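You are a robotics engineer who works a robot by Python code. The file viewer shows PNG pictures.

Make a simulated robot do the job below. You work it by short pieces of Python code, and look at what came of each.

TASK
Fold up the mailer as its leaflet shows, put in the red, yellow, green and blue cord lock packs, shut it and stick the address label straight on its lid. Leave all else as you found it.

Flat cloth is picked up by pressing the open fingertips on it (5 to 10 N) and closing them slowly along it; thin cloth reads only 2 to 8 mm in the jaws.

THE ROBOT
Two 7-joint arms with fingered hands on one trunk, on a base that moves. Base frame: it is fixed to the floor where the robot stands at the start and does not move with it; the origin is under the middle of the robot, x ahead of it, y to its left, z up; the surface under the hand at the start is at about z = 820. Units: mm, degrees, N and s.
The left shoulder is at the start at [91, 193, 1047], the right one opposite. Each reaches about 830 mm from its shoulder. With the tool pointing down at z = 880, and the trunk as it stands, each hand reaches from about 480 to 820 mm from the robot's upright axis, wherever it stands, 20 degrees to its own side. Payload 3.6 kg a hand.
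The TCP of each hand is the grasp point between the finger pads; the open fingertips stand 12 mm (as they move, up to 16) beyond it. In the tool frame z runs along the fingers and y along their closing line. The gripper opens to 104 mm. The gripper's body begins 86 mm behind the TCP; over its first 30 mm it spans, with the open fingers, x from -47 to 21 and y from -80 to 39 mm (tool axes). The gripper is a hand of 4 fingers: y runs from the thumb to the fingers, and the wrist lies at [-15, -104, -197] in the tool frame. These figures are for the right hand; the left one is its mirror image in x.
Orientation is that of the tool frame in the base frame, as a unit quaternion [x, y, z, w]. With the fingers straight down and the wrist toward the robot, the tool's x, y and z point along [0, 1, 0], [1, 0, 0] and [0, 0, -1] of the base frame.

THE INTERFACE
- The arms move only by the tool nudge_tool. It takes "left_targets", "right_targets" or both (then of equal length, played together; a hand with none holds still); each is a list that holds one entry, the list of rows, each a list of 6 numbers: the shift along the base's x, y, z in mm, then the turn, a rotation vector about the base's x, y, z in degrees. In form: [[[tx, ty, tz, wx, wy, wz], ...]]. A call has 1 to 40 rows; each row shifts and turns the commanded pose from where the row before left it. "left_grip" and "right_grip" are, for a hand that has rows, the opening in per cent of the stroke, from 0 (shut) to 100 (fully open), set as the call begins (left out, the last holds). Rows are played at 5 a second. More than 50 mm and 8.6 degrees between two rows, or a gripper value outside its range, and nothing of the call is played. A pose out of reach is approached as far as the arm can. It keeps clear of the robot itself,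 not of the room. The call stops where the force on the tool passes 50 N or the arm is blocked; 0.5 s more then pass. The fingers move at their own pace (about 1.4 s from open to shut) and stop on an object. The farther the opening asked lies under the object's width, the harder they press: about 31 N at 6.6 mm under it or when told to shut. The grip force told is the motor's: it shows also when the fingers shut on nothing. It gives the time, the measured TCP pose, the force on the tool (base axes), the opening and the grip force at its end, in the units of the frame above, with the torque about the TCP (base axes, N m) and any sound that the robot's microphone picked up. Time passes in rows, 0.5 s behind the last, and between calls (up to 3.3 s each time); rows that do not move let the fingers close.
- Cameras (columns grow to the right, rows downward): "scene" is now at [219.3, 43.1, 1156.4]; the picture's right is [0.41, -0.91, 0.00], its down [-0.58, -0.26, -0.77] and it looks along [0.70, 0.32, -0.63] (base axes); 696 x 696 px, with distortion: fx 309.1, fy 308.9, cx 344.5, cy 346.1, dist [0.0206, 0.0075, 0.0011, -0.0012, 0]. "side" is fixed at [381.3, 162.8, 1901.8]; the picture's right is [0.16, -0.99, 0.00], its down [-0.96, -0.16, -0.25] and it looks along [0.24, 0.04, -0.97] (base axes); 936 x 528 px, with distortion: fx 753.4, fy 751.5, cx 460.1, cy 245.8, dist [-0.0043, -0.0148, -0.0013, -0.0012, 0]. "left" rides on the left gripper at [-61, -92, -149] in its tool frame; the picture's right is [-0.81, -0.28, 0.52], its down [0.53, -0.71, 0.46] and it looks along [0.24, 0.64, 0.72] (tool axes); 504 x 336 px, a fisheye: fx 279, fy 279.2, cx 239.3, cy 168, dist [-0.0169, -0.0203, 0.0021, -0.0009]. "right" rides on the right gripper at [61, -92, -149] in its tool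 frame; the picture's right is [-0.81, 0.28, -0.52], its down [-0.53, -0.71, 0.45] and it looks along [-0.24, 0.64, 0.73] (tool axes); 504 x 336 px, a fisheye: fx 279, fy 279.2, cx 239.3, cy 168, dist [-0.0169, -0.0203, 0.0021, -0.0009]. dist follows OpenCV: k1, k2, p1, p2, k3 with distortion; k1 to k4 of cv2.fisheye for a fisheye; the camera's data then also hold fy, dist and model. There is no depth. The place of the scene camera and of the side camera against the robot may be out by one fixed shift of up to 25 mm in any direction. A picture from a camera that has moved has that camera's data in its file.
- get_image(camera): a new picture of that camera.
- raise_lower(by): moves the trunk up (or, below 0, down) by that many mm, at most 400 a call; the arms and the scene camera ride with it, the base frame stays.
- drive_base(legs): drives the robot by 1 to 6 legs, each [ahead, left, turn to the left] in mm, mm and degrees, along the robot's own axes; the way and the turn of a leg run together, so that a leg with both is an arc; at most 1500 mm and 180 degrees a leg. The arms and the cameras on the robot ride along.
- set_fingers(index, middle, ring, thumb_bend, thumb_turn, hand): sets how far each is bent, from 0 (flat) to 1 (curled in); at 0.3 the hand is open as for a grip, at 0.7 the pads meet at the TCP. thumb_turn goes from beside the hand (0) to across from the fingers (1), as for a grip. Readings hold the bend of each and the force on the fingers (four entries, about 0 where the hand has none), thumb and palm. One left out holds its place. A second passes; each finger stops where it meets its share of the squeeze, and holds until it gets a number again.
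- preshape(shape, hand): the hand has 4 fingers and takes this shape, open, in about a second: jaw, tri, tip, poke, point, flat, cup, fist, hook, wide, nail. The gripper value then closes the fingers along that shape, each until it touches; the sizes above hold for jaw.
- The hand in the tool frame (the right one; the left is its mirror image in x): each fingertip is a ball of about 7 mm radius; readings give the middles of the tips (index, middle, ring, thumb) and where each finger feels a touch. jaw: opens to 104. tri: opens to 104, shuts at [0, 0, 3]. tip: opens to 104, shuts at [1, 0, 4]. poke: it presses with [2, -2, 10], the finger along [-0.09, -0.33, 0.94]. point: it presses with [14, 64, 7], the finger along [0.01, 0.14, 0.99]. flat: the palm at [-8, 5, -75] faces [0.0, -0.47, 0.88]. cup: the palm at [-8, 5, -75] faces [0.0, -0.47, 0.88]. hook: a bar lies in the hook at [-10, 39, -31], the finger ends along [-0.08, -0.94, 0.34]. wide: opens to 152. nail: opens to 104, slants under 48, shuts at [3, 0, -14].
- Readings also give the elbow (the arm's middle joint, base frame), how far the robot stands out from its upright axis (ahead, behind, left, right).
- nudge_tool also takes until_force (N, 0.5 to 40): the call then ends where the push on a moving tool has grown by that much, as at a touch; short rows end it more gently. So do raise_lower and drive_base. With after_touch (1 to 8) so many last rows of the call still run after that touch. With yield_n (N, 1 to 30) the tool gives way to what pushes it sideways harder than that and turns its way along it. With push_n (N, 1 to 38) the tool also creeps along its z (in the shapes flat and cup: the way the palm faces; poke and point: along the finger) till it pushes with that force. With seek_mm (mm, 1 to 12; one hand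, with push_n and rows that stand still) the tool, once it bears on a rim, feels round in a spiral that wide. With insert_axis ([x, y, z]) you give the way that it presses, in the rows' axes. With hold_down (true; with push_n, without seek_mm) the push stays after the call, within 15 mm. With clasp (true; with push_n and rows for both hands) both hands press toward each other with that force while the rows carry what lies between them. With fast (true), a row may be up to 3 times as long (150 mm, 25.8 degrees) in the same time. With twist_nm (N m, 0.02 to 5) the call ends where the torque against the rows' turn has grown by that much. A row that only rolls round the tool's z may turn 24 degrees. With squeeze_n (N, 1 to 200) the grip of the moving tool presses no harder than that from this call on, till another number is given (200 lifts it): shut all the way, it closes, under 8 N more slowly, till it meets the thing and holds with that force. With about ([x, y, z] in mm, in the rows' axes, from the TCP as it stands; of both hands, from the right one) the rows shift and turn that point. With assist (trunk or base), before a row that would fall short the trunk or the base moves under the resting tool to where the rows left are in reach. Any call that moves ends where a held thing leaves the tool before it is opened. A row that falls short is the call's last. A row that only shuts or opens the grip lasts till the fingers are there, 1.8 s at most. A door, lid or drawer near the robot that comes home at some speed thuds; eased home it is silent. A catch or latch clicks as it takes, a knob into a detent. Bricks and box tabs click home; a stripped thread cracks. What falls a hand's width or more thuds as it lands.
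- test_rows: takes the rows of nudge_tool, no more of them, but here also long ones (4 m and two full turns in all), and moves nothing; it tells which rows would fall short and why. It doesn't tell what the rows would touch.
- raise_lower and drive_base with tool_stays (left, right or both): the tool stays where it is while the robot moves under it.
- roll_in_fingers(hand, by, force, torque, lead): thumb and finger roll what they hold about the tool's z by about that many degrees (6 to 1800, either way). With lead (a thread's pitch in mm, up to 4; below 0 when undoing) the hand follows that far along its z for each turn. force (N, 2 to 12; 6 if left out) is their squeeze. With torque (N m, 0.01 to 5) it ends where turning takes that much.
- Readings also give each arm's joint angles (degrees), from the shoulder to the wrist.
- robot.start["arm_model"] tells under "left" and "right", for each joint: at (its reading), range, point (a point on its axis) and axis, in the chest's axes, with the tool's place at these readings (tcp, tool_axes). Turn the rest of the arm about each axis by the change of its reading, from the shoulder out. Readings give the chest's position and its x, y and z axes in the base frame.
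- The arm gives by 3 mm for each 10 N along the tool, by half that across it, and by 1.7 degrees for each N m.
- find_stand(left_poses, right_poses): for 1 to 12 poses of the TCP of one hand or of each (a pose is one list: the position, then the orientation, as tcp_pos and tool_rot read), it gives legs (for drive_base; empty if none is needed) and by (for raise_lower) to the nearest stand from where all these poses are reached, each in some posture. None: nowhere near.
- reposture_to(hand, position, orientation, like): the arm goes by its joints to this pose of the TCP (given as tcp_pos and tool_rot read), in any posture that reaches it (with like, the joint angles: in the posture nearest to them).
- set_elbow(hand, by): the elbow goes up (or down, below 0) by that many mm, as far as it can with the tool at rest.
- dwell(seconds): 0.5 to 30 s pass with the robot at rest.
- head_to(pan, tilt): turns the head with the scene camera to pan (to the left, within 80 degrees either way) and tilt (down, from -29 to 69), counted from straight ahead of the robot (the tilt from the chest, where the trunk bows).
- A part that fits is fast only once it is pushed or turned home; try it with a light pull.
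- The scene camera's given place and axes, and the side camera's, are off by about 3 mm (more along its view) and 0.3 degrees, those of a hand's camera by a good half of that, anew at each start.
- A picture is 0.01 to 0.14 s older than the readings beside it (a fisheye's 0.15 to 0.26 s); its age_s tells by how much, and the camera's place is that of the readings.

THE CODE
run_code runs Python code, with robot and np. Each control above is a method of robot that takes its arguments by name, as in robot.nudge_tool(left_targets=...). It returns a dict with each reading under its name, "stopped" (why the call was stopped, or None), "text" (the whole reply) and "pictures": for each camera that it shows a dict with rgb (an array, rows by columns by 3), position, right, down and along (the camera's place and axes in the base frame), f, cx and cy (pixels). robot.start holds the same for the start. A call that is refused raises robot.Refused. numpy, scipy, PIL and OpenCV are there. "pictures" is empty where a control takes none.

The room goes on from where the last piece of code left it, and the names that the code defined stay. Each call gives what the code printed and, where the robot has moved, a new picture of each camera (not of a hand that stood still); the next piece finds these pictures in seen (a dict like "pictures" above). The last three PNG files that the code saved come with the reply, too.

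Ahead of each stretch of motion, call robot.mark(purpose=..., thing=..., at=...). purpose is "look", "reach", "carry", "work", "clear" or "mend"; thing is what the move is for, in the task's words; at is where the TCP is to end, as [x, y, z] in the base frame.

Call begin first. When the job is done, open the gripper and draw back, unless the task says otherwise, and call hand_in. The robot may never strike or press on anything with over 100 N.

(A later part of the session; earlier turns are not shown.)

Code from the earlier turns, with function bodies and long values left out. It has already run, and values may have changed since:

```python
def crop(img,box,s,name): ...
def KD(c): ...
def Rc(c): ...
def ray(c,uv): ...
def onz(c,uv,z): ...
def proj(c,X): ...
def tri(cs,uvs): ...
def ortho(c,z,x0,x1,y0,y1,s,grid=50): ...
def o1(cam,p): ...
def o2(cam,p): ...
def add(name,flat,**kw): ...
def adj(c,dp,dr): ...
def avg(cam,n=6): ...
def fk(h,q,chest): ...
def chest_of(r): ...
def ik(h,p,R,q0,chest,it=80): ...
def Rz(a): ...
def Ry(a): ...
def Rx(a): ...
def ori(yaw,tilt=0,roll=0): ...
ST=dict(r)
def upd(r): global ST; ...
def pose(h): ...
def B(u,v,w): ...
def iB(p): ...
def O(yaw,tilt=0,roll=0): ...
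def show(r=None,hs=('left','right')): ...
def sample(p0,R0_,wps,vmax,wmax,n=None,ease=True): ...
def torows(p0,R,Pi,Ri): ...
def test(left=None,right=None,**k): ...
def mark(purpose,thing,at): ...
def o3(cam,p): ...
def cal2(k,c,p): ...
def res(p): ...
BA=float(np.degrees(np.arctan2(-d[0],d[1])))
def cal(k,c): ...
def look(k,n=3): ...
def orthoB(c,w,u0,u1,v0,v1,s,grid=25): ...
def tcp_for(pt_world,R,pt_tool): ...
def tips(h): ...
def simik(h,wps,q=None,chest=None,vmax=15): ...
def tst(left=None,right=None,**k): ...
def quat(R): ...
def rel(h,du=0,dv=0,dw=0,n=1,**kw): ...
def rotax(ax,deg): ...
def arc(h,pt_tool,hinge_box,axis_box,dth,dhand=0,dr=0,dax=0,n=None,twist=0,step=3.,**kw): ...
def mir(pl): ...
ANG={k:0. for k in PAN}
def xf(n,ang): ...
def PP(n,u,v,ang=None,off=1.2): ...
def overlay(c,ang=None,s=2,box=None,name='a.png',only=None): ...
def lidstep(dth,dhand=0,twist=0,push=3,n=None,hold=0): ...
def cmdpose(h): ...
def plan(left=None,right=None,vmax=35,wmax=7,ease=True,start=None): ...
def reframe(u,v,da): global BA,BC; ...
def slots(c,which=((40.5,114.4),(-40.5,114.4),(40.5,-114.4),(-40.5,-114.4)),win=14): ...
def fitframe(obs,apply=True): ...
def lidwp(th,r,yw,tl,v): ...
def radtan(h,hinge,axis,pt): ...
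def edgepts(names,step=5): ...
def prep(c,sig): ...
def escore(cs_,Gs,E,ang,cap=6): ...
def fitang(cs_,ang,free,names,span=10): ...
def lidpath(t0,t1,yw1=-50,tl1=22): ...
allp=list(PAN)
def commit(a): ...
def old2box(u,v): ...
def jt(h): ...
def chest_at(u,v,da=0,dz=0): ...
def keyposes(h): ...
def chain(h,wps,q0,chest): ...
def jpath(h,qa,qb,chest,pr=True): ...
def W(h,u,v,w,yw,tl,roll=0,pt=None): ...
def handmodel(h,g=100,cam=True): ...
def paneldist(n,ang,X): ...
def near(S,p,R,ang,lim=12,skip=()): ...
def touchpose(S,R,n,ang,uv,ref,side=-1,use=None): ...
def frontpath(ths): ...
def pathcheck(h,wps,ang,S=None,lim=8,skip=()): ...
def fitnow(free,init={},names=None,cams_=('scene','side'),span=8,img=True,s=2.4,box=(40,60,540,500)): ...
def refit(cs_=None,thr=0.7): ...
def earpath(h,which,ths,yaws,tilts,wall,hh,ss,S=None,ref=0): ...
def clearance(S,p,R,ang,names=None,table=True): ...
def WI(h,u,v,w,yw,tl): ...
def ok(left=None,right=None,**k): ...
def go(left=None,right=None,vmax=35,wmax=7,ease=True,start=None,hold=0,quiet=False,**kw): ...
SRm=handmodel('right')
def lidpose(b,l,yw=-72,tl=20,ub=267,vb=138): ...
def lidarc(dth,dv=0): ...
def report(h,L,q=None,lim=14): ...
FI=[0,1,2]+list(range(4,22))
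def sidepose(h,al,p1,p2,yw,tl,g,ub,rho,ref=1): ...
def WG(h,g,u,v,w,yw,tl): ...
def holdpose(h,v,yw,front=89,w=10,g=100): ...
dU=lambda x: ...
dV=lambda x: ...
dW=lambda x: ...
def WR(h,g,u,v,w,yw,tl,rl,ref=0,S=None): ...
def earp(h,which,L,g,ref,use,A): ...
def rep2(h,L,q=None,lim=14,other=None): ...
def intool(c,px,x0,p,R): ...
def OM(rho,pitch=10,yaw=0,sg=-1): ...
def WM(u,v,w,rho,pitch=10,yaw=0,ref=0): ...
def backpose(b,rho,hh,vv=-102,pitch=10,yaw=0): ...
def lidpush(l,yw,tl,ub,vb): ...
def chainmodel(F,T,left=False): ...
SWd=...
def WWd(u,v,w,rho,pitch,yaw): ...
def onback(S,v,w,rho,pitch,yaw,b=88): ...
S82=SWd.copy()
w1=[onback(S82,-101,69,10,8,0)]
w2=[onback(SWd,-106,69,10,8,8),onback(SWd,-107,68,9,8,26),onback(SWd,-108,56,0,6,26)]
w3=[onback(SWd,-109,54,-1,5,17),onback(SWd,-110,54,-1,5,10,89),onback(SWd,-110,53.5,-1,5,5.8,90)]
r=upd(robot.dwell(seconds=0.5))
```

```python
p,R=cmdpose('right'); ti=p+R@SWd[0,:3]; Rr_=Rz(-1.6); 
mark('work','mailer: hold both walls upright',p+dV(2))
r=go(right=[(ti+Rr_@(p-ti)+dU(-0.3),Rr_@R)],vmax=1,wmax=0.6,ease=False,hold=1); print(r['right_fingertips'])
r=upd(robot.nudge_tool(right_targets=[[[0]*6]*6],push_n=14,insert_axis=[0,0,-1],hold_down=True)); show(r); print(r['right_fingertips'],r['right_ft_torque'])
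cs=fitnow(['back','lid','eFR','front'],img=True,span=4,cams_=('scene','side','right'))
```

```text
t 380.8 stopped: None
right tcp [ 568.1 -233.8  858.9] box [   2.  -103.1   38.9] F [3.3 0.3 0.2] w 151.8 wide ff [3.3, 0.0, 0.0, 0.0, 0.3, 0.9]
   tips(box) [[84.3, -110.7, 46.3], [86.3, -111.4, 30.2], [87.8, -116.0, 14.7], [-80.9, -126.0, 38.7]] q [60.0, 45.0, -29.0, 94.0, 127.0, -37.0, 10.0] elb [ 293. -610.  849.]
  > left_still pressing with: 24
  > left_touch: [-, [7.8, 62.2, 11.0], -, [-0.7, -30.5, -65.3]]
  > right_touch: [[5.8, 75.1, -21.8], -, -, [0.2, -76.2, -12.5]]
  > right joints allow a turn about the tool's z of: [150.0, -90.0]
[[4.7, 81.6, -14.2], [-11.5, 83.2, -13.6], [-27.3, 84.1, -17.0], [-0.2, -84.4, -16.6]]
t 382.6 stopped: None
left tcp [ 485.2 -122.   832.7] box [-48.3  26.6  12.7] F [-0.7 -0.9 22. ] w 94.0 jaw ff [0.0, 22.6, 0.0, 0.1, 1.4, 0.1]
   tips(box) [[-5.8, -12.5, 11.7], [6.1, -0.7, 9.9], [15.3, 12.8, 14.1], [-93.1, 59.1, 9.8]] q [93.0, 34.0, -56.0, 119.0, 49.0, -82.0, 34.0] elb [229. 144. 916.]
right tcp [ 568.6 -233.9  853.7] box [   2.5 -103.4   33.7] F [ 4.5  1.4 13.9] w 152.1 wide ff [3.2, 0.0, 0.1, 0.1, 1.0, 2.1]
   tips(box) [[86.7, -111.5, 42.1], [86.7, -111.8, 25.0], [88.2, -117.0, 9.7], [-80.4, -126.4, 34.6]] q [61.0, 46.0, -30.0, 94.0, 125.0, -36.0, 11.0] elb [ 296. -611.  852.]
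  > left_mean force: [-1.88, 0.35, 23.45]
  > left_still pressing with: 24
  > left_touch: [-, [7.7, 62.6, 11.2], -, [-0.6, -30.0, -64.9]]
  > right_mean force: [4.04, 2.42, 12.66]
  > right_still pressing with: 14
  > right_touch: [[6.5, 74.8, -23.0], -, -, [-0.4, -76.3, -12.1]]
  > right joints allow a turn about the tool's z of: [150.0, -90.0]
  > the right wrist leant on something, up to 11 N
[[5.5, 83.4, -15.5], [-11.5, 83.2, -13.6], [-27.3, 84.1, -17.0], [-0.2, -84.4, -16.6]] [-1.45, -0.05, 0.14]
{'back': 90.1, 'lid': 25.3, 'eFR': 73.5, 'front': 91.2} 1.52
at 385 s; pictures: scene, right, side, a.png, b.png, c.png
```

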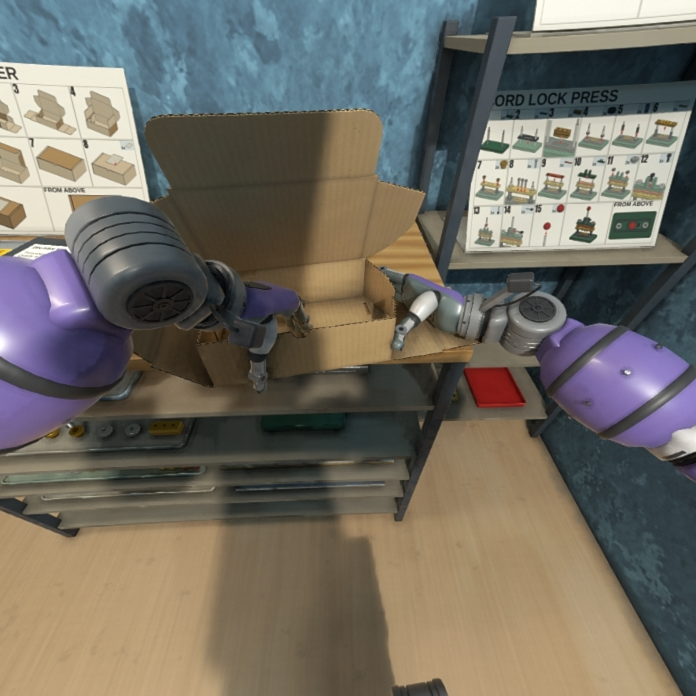

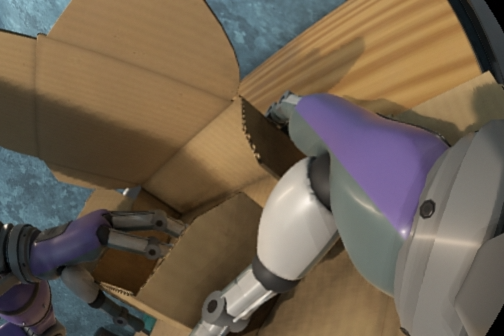

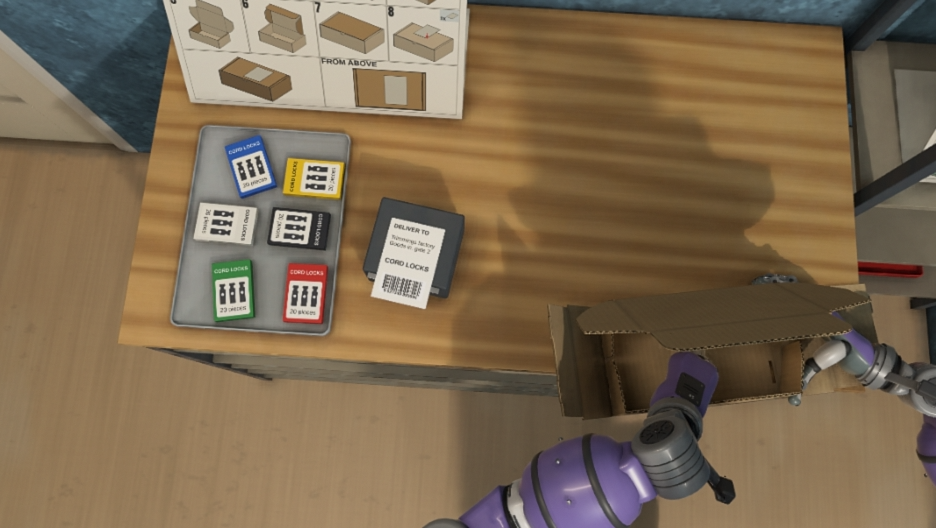

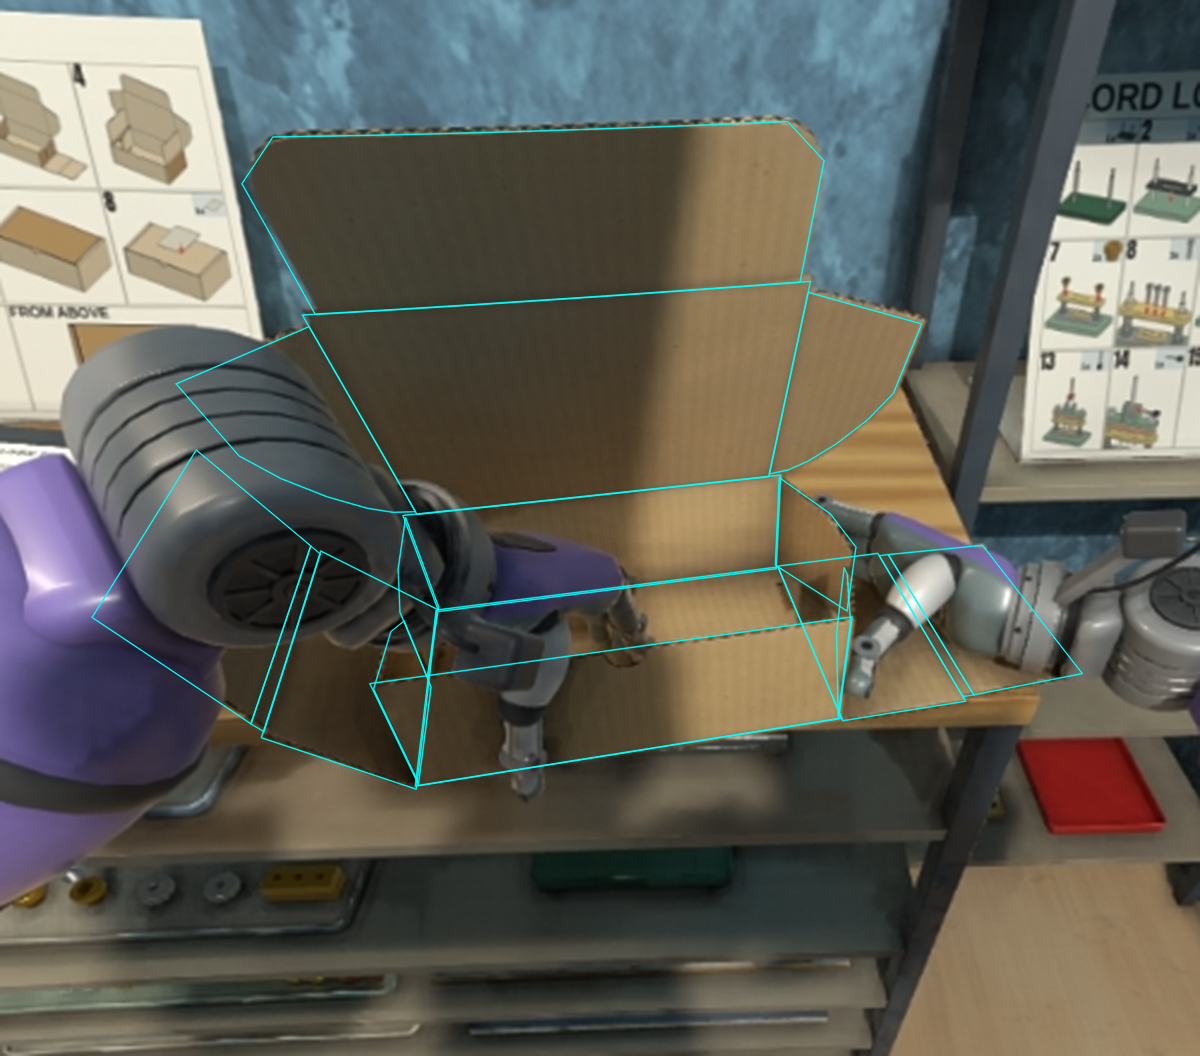

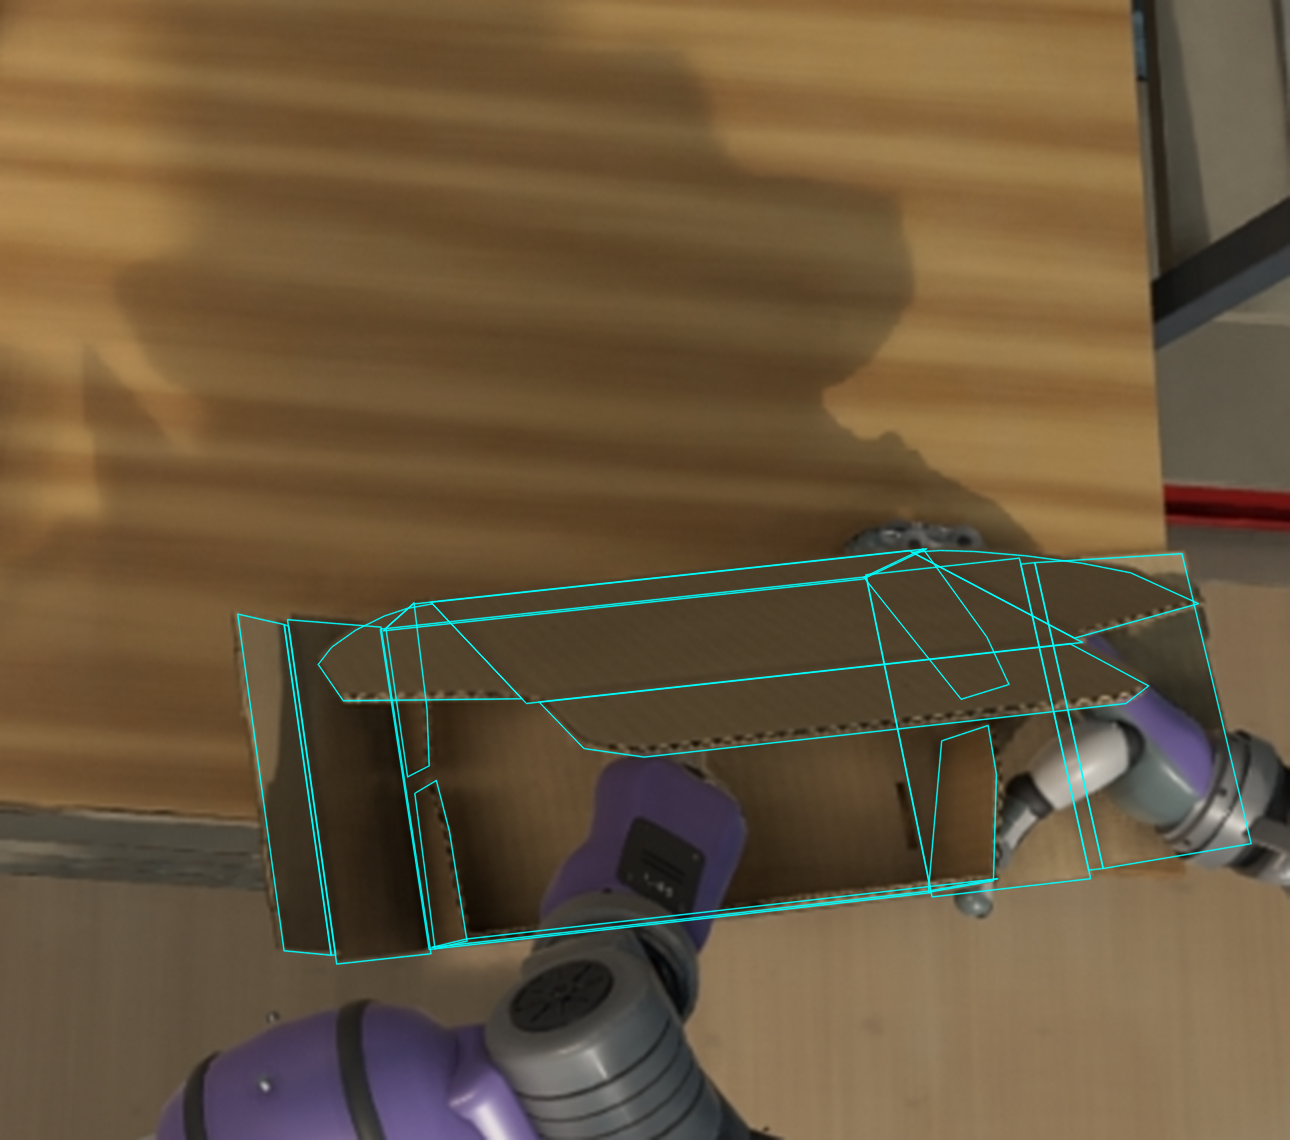

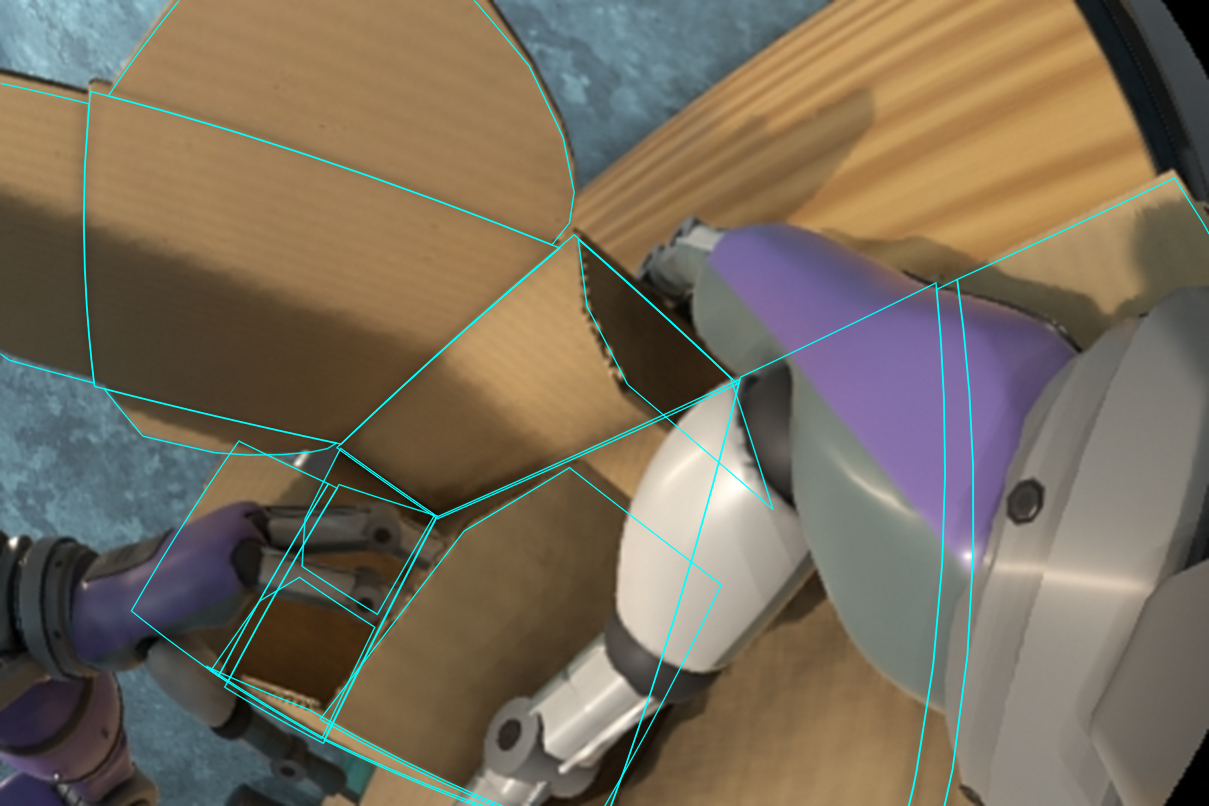

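```python
p,R=pose('right'); piv=R@np.array([-47,-10,-95.]); axw=Rz(BA)@np.array([0.66,-0.75,0])
# turn so that the wrist end rises
tw=R@np.array([-47,-60,-140.])-piv; sgn=np.sign(np.cross(axw,tw)[2]); print(sgn)
rv=axw*sgn*0.6
mark('mend','mailer: ease the hold on the right flap',p)
r=upd(robot.nudge_tool(right_targets=[[[0,0,0.5,*map(float,rv)]]*3+[[0]*6]*5],about=[float(x) for x in piv],push_n=9,insert_axis=[0,0,-1],hold_down=True)); show(r,['right']); print(r['right_fingertips'],r['right_ft_torque'])
```

```text
-1.0
t 387.2 stopped: None
right tcp [ 567.6 -232.4  853.1] box [   1.9 -101.7   33.1] F [ 2.3 -1.7  6.6] w 151.9 wide ff [3.4, 0.0, 0.7, 0.0, 1.5, 2.9]
   tips(box) [[85.5, -108.7, 40.9], [86.0, -110.2, 23.3], [87.3, -115.6, 8.0], [-81.0, -124.5, 35.2]] q [61.0, 46.0, -31.0, 94.0, 124.0, -36.0, 12.0] elb [ 298. -615.  857.]
  > left_mean force: [-1.87, 0.3, 23.77]
  > left_still pressing with: 24
  > left_touch: [-, [7.7, 61.5, 11.4], -, [-0.7, -29.9, -65.1]]
  > right_mean force: [3.38, -0.28, 8.46]
  > right_still pressing with: 9
  > right_touch: [[6.6, 73.4, -23.0], -, [-35.4, 74.1, -43.8], [0.3, -77.2, -11.8]]
  > right joints allow a turn about the tool's z of: [140.0, -90.0]
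[[6.2, 82.8, -14.3], [-11.5, 83.2, -13.6], [-27.3, 84.1, -17.0], [-0.2, -84.4, -16.6]] [-0.76, -0.13, 0.15]
at 387 s; pictures: scene, side
```

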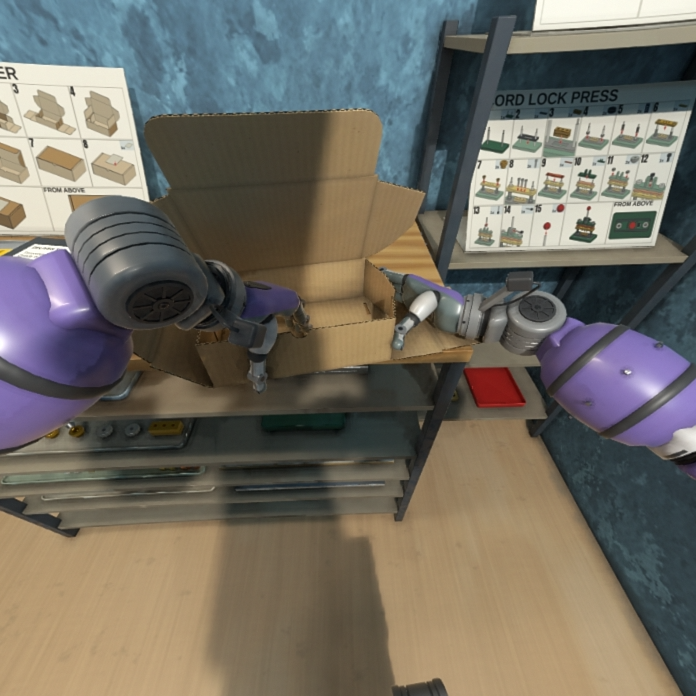

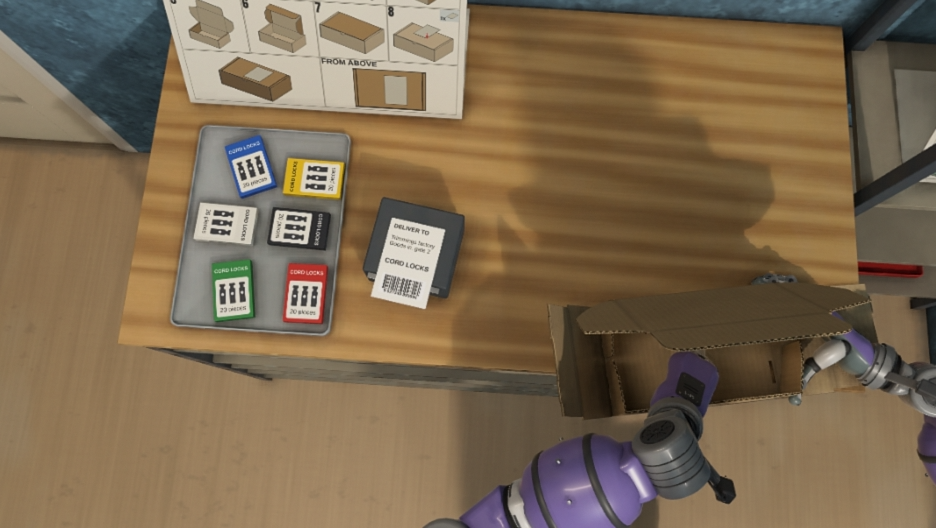

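```python
p,R=pose('left')
up=[(p+dW(22)+dU(-3),R),(p+dW(50)+dU(-12),R),(p+dW(100)+dU(-28),O(-38,10))]
mark('clear','mailer: base',up[-1][0])
r=go(left=up,vmax=22); show(r,['right'])
cs=fitnow(['du','dv','yaw','back','lid','front','eFL','eBL','oL'],img=True,span=4,cams_=('scene','side','left'))
```

```text
t 389.9 stopped: None
left tcp [ 455.2 -127.9  924.6] box [-78.8  28.9 104.6] F [-0.3 -0.   0.6] w 102.8 jaw ff [0.0, 0.1, 0.0, 0.0, 0.0, 0.1]
   tips(box) [[-37.0, -10.5, 111.0], [-26.0, 2.3, 109.4], [-15.9, 14.8, 113.1], [-125.1, 64.1, 93.5]] q [99.0, 36.0, -48.0, 130.0, 56.0, -89.0, 40.0] elb [235. 159. 946.]
  > right_still pressing with: 9
  > right_touch: [[7.0, 73.8, -22.9], -, [-34.7, 73.4, -43.7], [0.2, -76.7, -12.3]]
  > left joints allow a turn about the tool's z of: [210.0, -120.0]
t 389.9 stopped: None
right tcp [ 567.6 -232.1  852.7] box [   2.  -101.4   32.7] F [-0.8 -1.8 10.2] w 151.9 wide ff [2.2, 0.0, 2.7, 0.0, 3.0, 3.4]
   tips(box) [[85.7, -108.1, 40.2], [86.1, -109.6, 22.5], [87.3, -115.0, 7.3], [-80.7, -122.0, 35.3]] q [61.0, 46.0, -31.0, 94.0, 124.0, -36.0, 13.0] elb [ 297. -615.  859.]
  > right_still pressing with: 9
  > right_touch: [[7.0, 73.8, -22.9], -, [-34.7, 73.4, -43.7], [0.2, -76.7, -12.3]]
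  > left joints allow a turn about the tool's z of: [210.0, -120.0]
{'du': 0.1, 'dv': 0.3, 'yaw': 0.0, 'back': 90.1, 'lid': 25.3, 'front': 90.9, 'eFL': 93.2, 'eBL': 91.4, 'oL': 46.5} 1.585
at 390 s; pictures: scene, left, side, a.png, b.png, c.png
```

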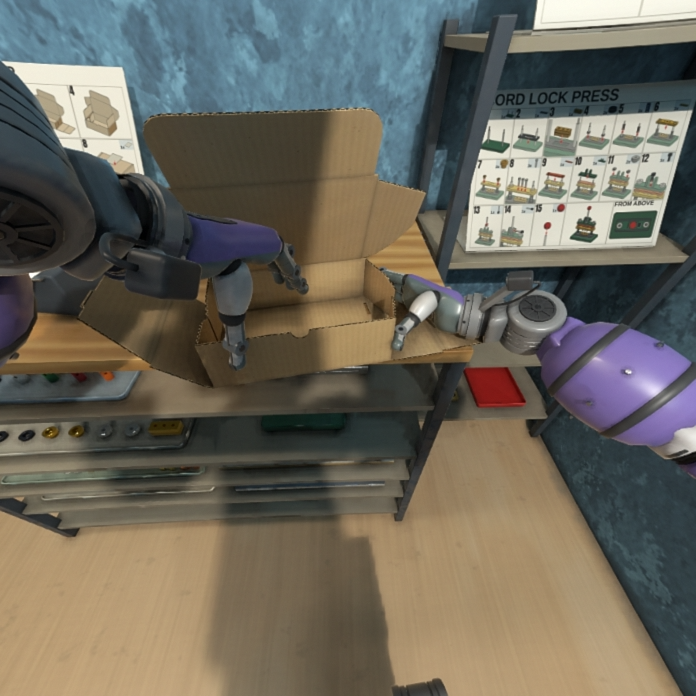

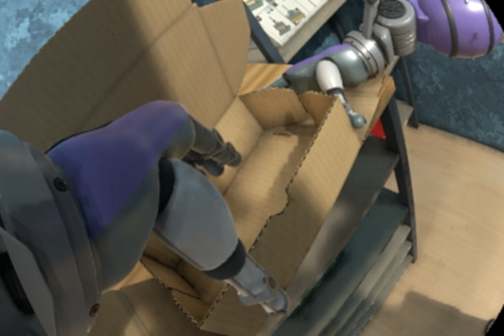

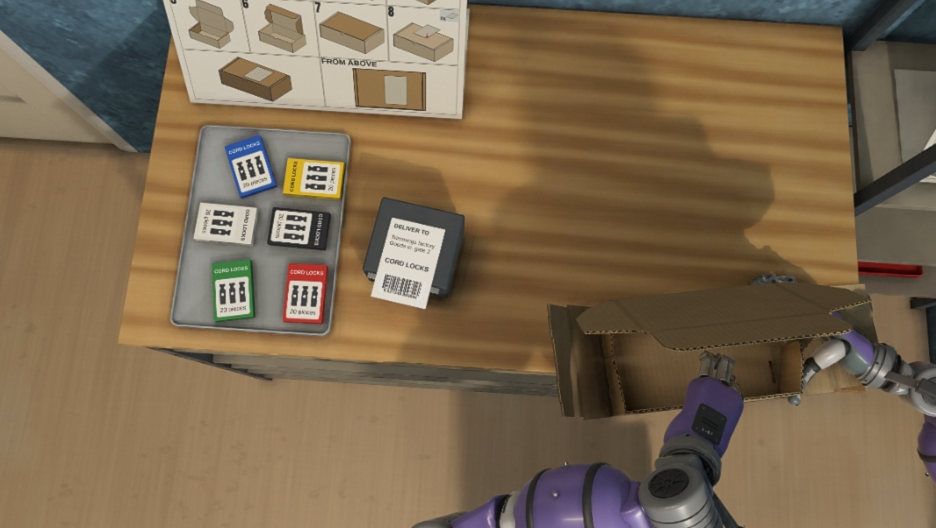

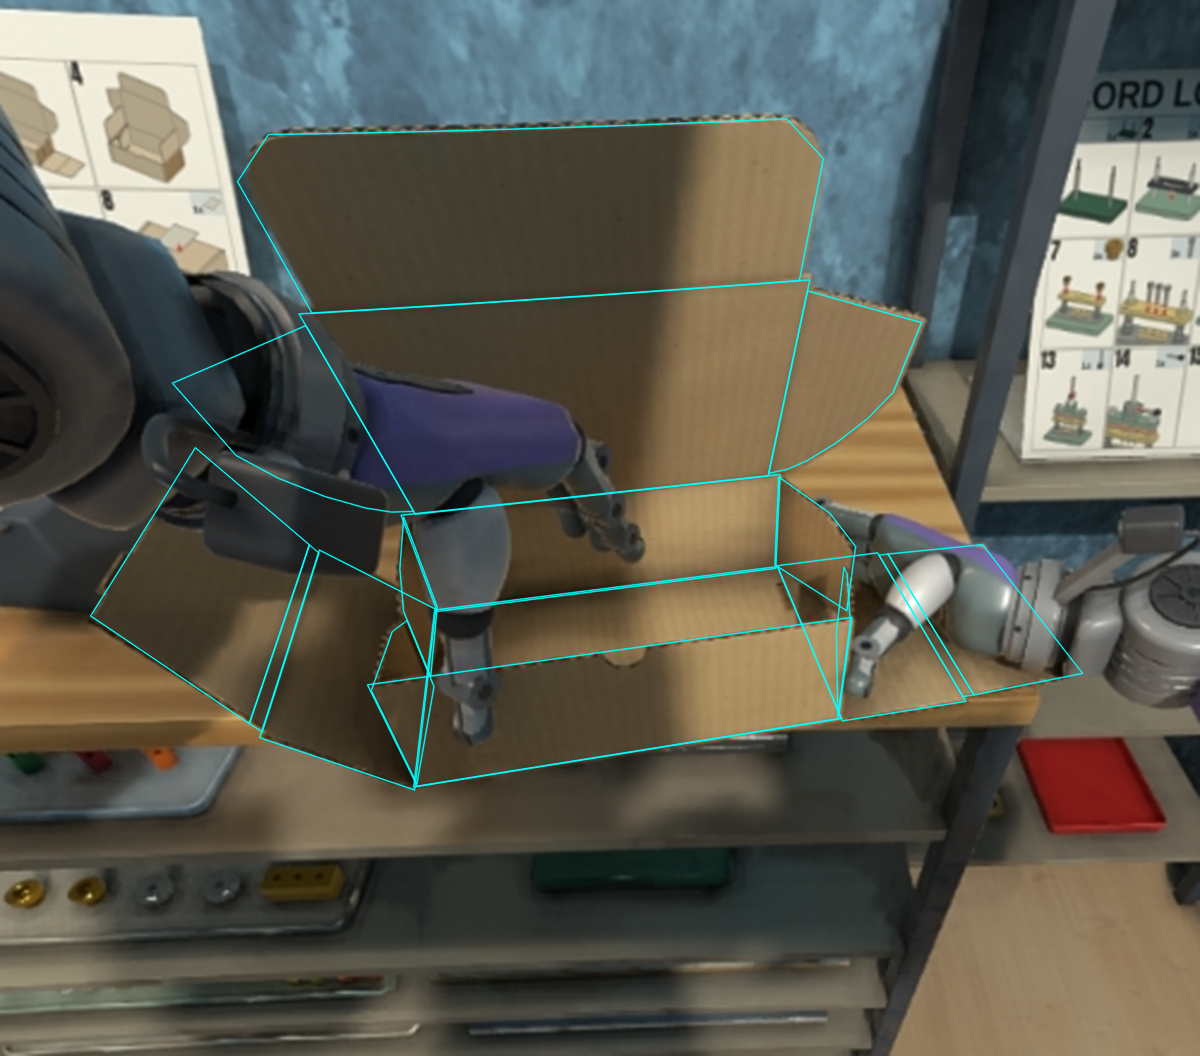

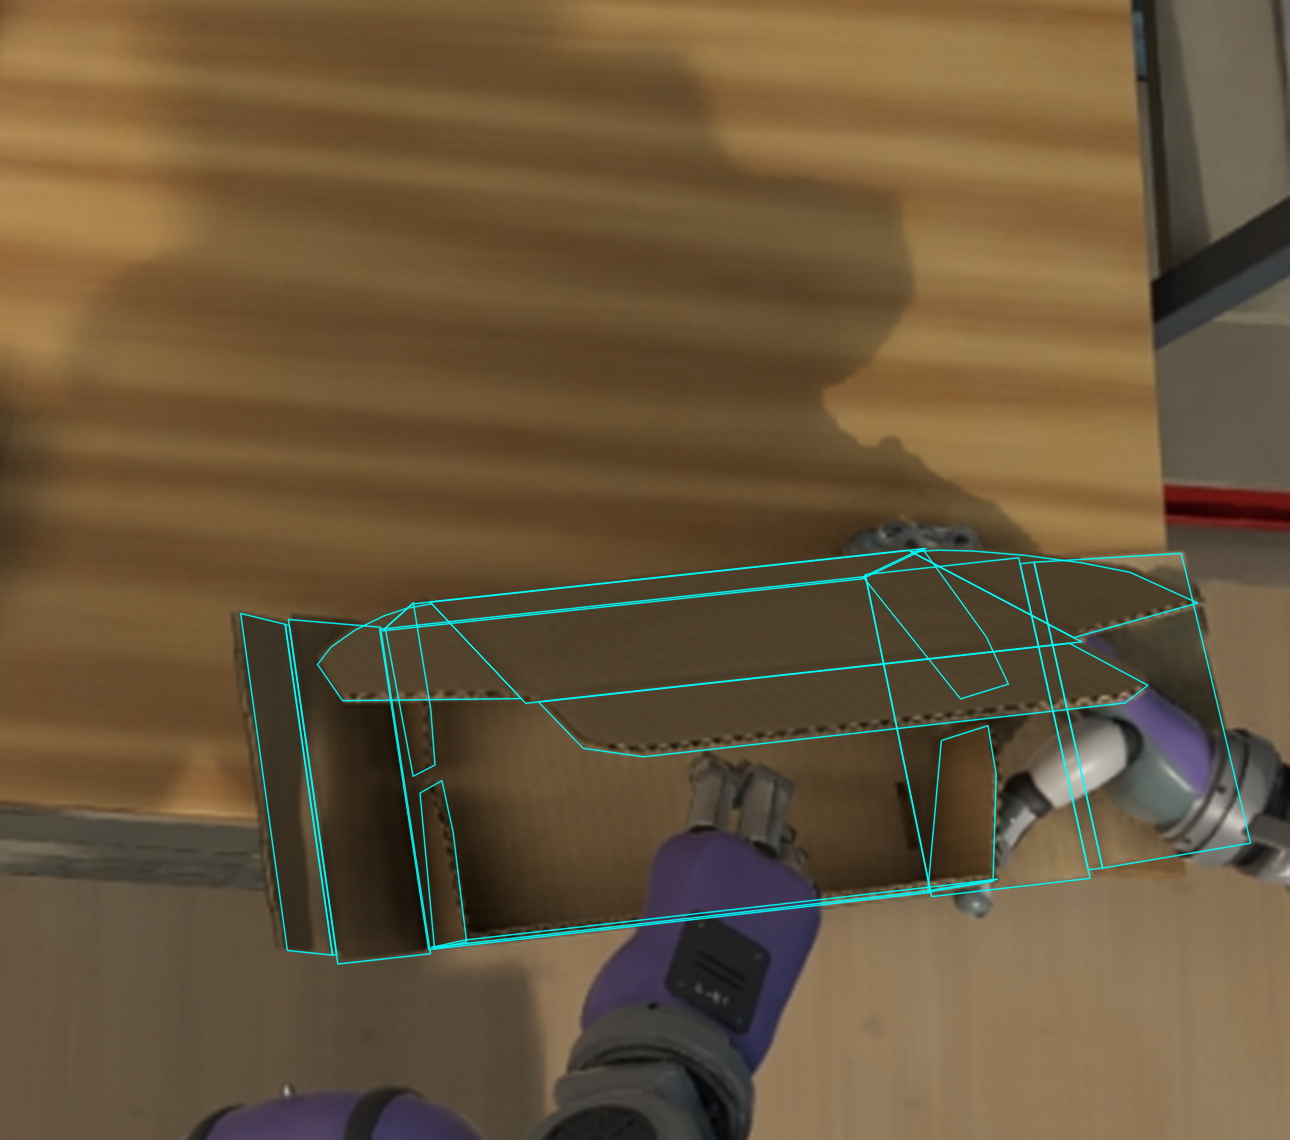

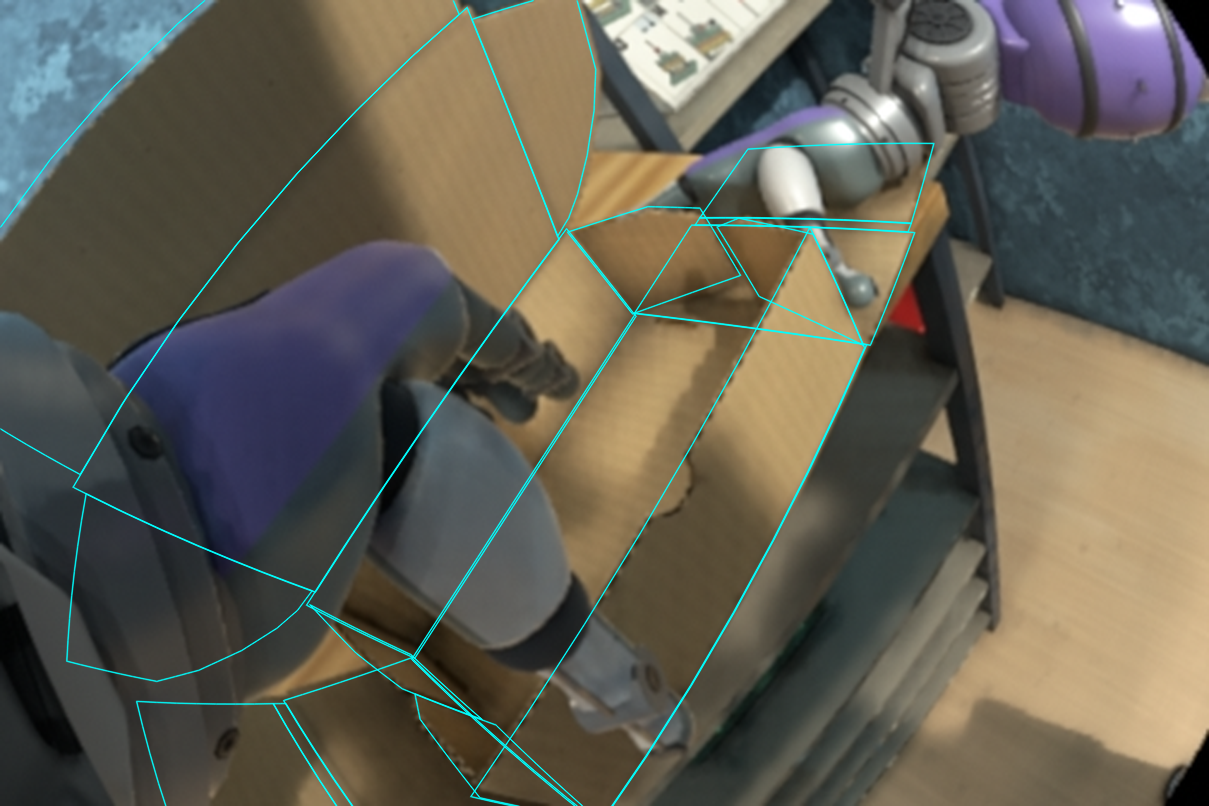

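```python
LB=[lidpush(*x) for x in [(26,-40,36,272,-5),(12,-40,38,276,-10),(0,-40,40,280,-12),(-14,-40,40,282,-12)]]
rep2('left',LB,lim=20)
pathcheck('left',[LB[0][:2]],ANG,lim=10)
mark('work','mailer: push the lid back',LB[-1][0])
r=go(left=[(LB[0][0]+dU(-8),LB[0][1],25)]+[x[:2] for x in LB[1:]],vmax=12,wmax=6,hold=2); show(r,['right'])
cs=fitnow(['back','lid','front'],init={'lid':-12},img=False,span=5,cams_=('scene','side','right'))
```

```text
[-10, -17, 176] [12, 9, 179] [-79, 50, 107] 22.0 [94, 48, -52, 135, 37, -57, 45] 0.0 [179. 197. 946.]  {'lid': (0, 17), 'tuck': (1, 18)}
[19, -22, 195] [41, 4, 199] [-48, 43, 123] 18.0 [97, 45, -52, 129, 38, -54, 42] 0.0 [194. 190. 953.]  {'lid': (0, 2), 'tuck': (2, 17)}
[46, -24, 205] [68, 2, 209] [-20, 39, 130] 17.0 [98, 43, -52, 123, 39, -50, 40] 0.0 [204. 184. 953.]  {'lid': (0, 2), 'tuck': (5, 16)}
[79, -24, 207] [101, 2, 211] [14, 39, 132] 16.0 [100, 41, -53, 115, 42, -47, 35] 0.0 [216. 177. 958.]  {'lid': (0, 2), 'tuck': (6, 16)}
left near: {'lid': (2, 17, 0.86), 'tuck': (2, 18, 0.86)}
t 394.9 stopped: None
left tcp [ 580.2 -113.   993.8] box [ 45.6   9.8 173.8] F [-0.5 -0.7  0.3] w 102.8 jaw ff [0.0, 0.1, 0.8, 0.0, 0.1, 0.1]
   tips(box) [[76.8, -24.1, 208.6], [88.9, -12.3, 207.8], [98.5, 1.2, 212.1], [11.7, 38.2, 134.4]] q [92.0, 36.0, -43.0, 116.0, 43.0, -53.0, 26.0] elb [222. 158. 922.]
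  > left_mean force: [-0.71, -0.45, 0.5]
  > left_touch: [-, -, [32.4, 63.9, 6.2], -]
  > right_mean force: [2.51, -0.54, 9.54]
  > right_still pressing with: 9
  > right_touch: [[7.1, 75.6, -21.7], -, [-34.4, 72.2, -46.2], [0.3, -78.4, -11.6]]
  > left joints allow a turn about the tool's z of: [190.0, -80.0]
t 394.9 stopped: None
right tcp [ 568.8 -232.   852.7] box [   3.  -101.9   32.7] F [ 2.  -0.6  9.7] w 151.7 wide ff [7.6, 0.0, 3.1, 0.1, 3.3, 3.3]
   tips(box) [[86.7, -109.0, 39.0], [87.0, -110.9, 22.4], [88.9, -116.3, 6.7], [-79.3, -124.0, 35.2]] q [61.0, 46.0, -31.0, 94.0, 124.0, -36.0, 13.0] elb [ 297. -615.  859.]
  > left_mean force: [-0.71, -0.45, 0.5]
  > left_touch: [-, -, [32.4, 63.9, 6.2], -]
  > right_mean force: [2.51, -0.54, 9.54]
  > right_still pressing with: 9
  > right_touch: [[7.1, 75.6, -21.7], -, [-34.4, 72.2, -46.2], [0.3, -78.4, -11.6]]
  > left joints allow a turn about the tool's z of: [190.0, -80.0]
{'back': 87.5, 'lid': -10.0, 'front': 90.9} 1.76
at 395 s; pictures: scene, left, side
```

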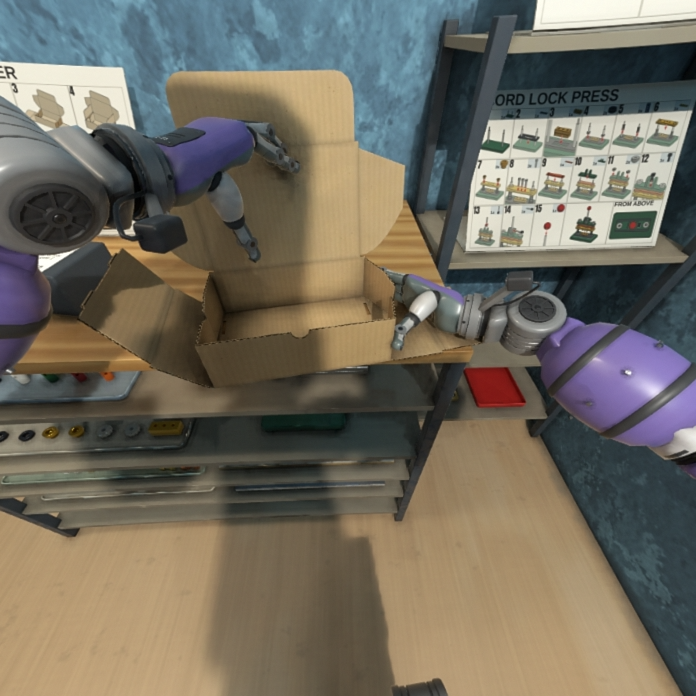

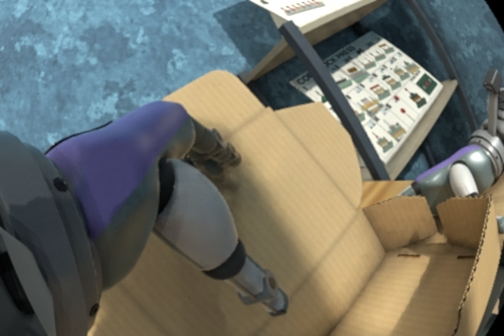

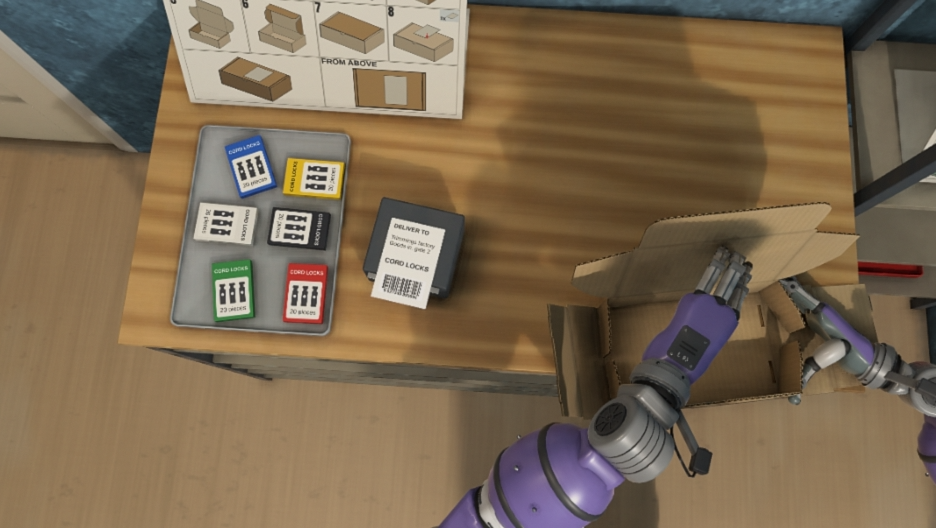

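```python
LB2=[lidpush(*x) for x in [(-24,-38,38,282,-12),(-34,-36,36,282,-12),(-43,-34,34,282,-12)]]
rep2('left',LB2,lim=20)
mark('work','mailer: push the lid back',LB2[-1][0])
r=go(left=[x[:2] for x in LB2],vmax=10,wmax=6,hold=3); show(r,['right'])
a=fitang([look('scene'),look('side')],{**ANG,'back':86,'lid':-40},['back','lid','front'],allp,5); commit(a)
bk=[lidpush(*x)[:2] for x in [(-28,-38,37,282,-8),(-12,-42,38,282,5),(4,-48,36,282,30)]]
mark('clear','mailer: lid',bk[-1][0])
r=go(left=bk,vmax=16,wmax=6); show(r,['right'])
cs=fitnow(['du','dv','yaw','back','lid','front'],init={'lid':-4,'back':88},img=True,span=6,cams_=('scene','side'))
```

```text
[113, -25, 200] [134, 3, 204] [43, 38, 128] 14.0 [95, 33, -45, 108, 43, -52, 25] 0.0 [237. 147. 932.]  {'lid': (0, 2), 'tuck': (6, 2)}
[135, -25, 189] [155, 3, 193] [61, 37, 121] 12.5 [97, 31, -46, 103, 42, -53, 25] 0.0 [248. 138. 937.]  {'lid': (0, 2), 'tuck': (5, 2)}
[154, -25, 176] [173, 3, 179] [76, 35, 111] 10.5 [98, 29, -48, 99, 41, -53, 25] 0.0 [257. 129. 939.]  {'lid': (0, 2), 'tuck': (5, 2)}
t 398.0 stopped: None
left tcp [649.4 -95.6 965.1] box [116.9   8.3 145.1] F [-1.1 -0.2 -0.1] w 102.8 jaw ff [0.0, 0.0, 1.7, 0.0, 0.0, 0.0]
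   tips(box) [[154.2, -23.8, 175.3], [164.9, -10.7, 174.4], [173.3, 3.9, 179.1], [77.2, 34.8, 110.1]] q [98.0, 28.0, -47.0, 99.0, 41.0, -53.0, 24.0] elb [260. 126. 936.]
  > left_mean force: [-0.92, -1.04, 1.34]
  > left_touch: [-, -, [31.7, 64.5, 5.5], -]
  > right_mean force: [4.84, 0.94, 9.3]
  > right_still pressing with: 9
  > right_touch: [[7.7, 77.0, -22.2], -, [-35.5, 70.9, -46.9], [1.8, -79.2, -11.8]]
  > left joints allow a turn about the tool's z of: [120.0, -120.0]
t 398.0 stopped: None
right tcp [ 569.2 -231.8  852.4] box [   3.5 -101.8   32.4] F [ 5.1 -1.3  8.8] w 152.4 wide ff [11.2, 0.0, 3.4, 0.1, 3.2, 3.6]
   tips(box) [[86.7, -110.2, 39.1], [87.4, -110.7, 21.8], [86.9, -116.1, 7.0], [-78.8, -123.9, 35.3]] q [62.0, 46.0, -31.0, 94.0, 124.0, -36.0, 13.0] elb [ 297. -615.  859.]
  > left_mean force: [-0.92, -1.04, 1.34]
  > left_touch: [-, -, [31.7, 64.5, 5.5], -]
  > right_mean force: [4.84, 0.94, 9.3]
  > right_still pressing with: 9
  > right_touch: [[7.7, 77.0, -22.2], -, [-35.5, 70.9, -46.9], [1.8, -79.2, -11.8]]
  > left joints allow a turn about the tool's z of: [120.0, -120.0]
{'back': 83.3, 'lid': -37.4, 'front': 90.3} 1.274
t 400.3 stopped: None
left tcp [552.3 -69.9 997.2] box [ 30.1  58.8 177.2] F [-0.6 -0.4 -0.3] w 102.8 jaw ff [0.1, 0.1, 0.1, 0.0, 0.0, 0.0]
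   tips(box) [[57.9, 19.7, 209.4], [71.4, 29.8, 208.4], [82.6, 40.4, 212.7], [-1.2, 93.0, 140.3]] q [95.0, 47.0, -42.0, 114.0, 68.0, -48.0, 11.0] elb [182. 196. 952.]
  > right_still pressing with: 9
  > right_touch: [[6.4, 73.3, -21.3], -, [-36.9, 67.4, -56.5], [0.2, -78.4, -11.8]]
  > left joints allow a turn about the tool's z of: [180.0, -150.0]
t 400.3 stopped: None
right tcp [ 569.  -233.2  851.3] box [   2.9 -103.1   31.3] F [ 1.  -1.6  9.6] w 151.8 wide ff [1.4, 0.0, 2.1, 0.0, 3.1, 3.3]
   tips(box) [[84.6, -109.1, 38.3], [86.9, -111.8, 21.0], [88.2, -117.0, 4.4], [-79.3, -125.5, 33.9]] q [61.0, 46.0, -31.0, 94.0, 124.0, -36.0, 13.0] elb [ 297. -617.  856.]
  > right_still pressing with: 9
  > right_touch: [[6.4, 73.3, -21.3], -, [-36.9, 67.4, -56.5], [0.2, -78.4, -11.8]]
  > left joints allow a turn about the tool's z of: [180.0, -150.0]
{'du': -1.5, 'dv': 1.1, 'yaw': 0.2, 'back': 89.5, 'lid': -12.6, 'front': 90.6} 1.318
at 400 s; pictures: scene, left, side, a.png, b.png
```

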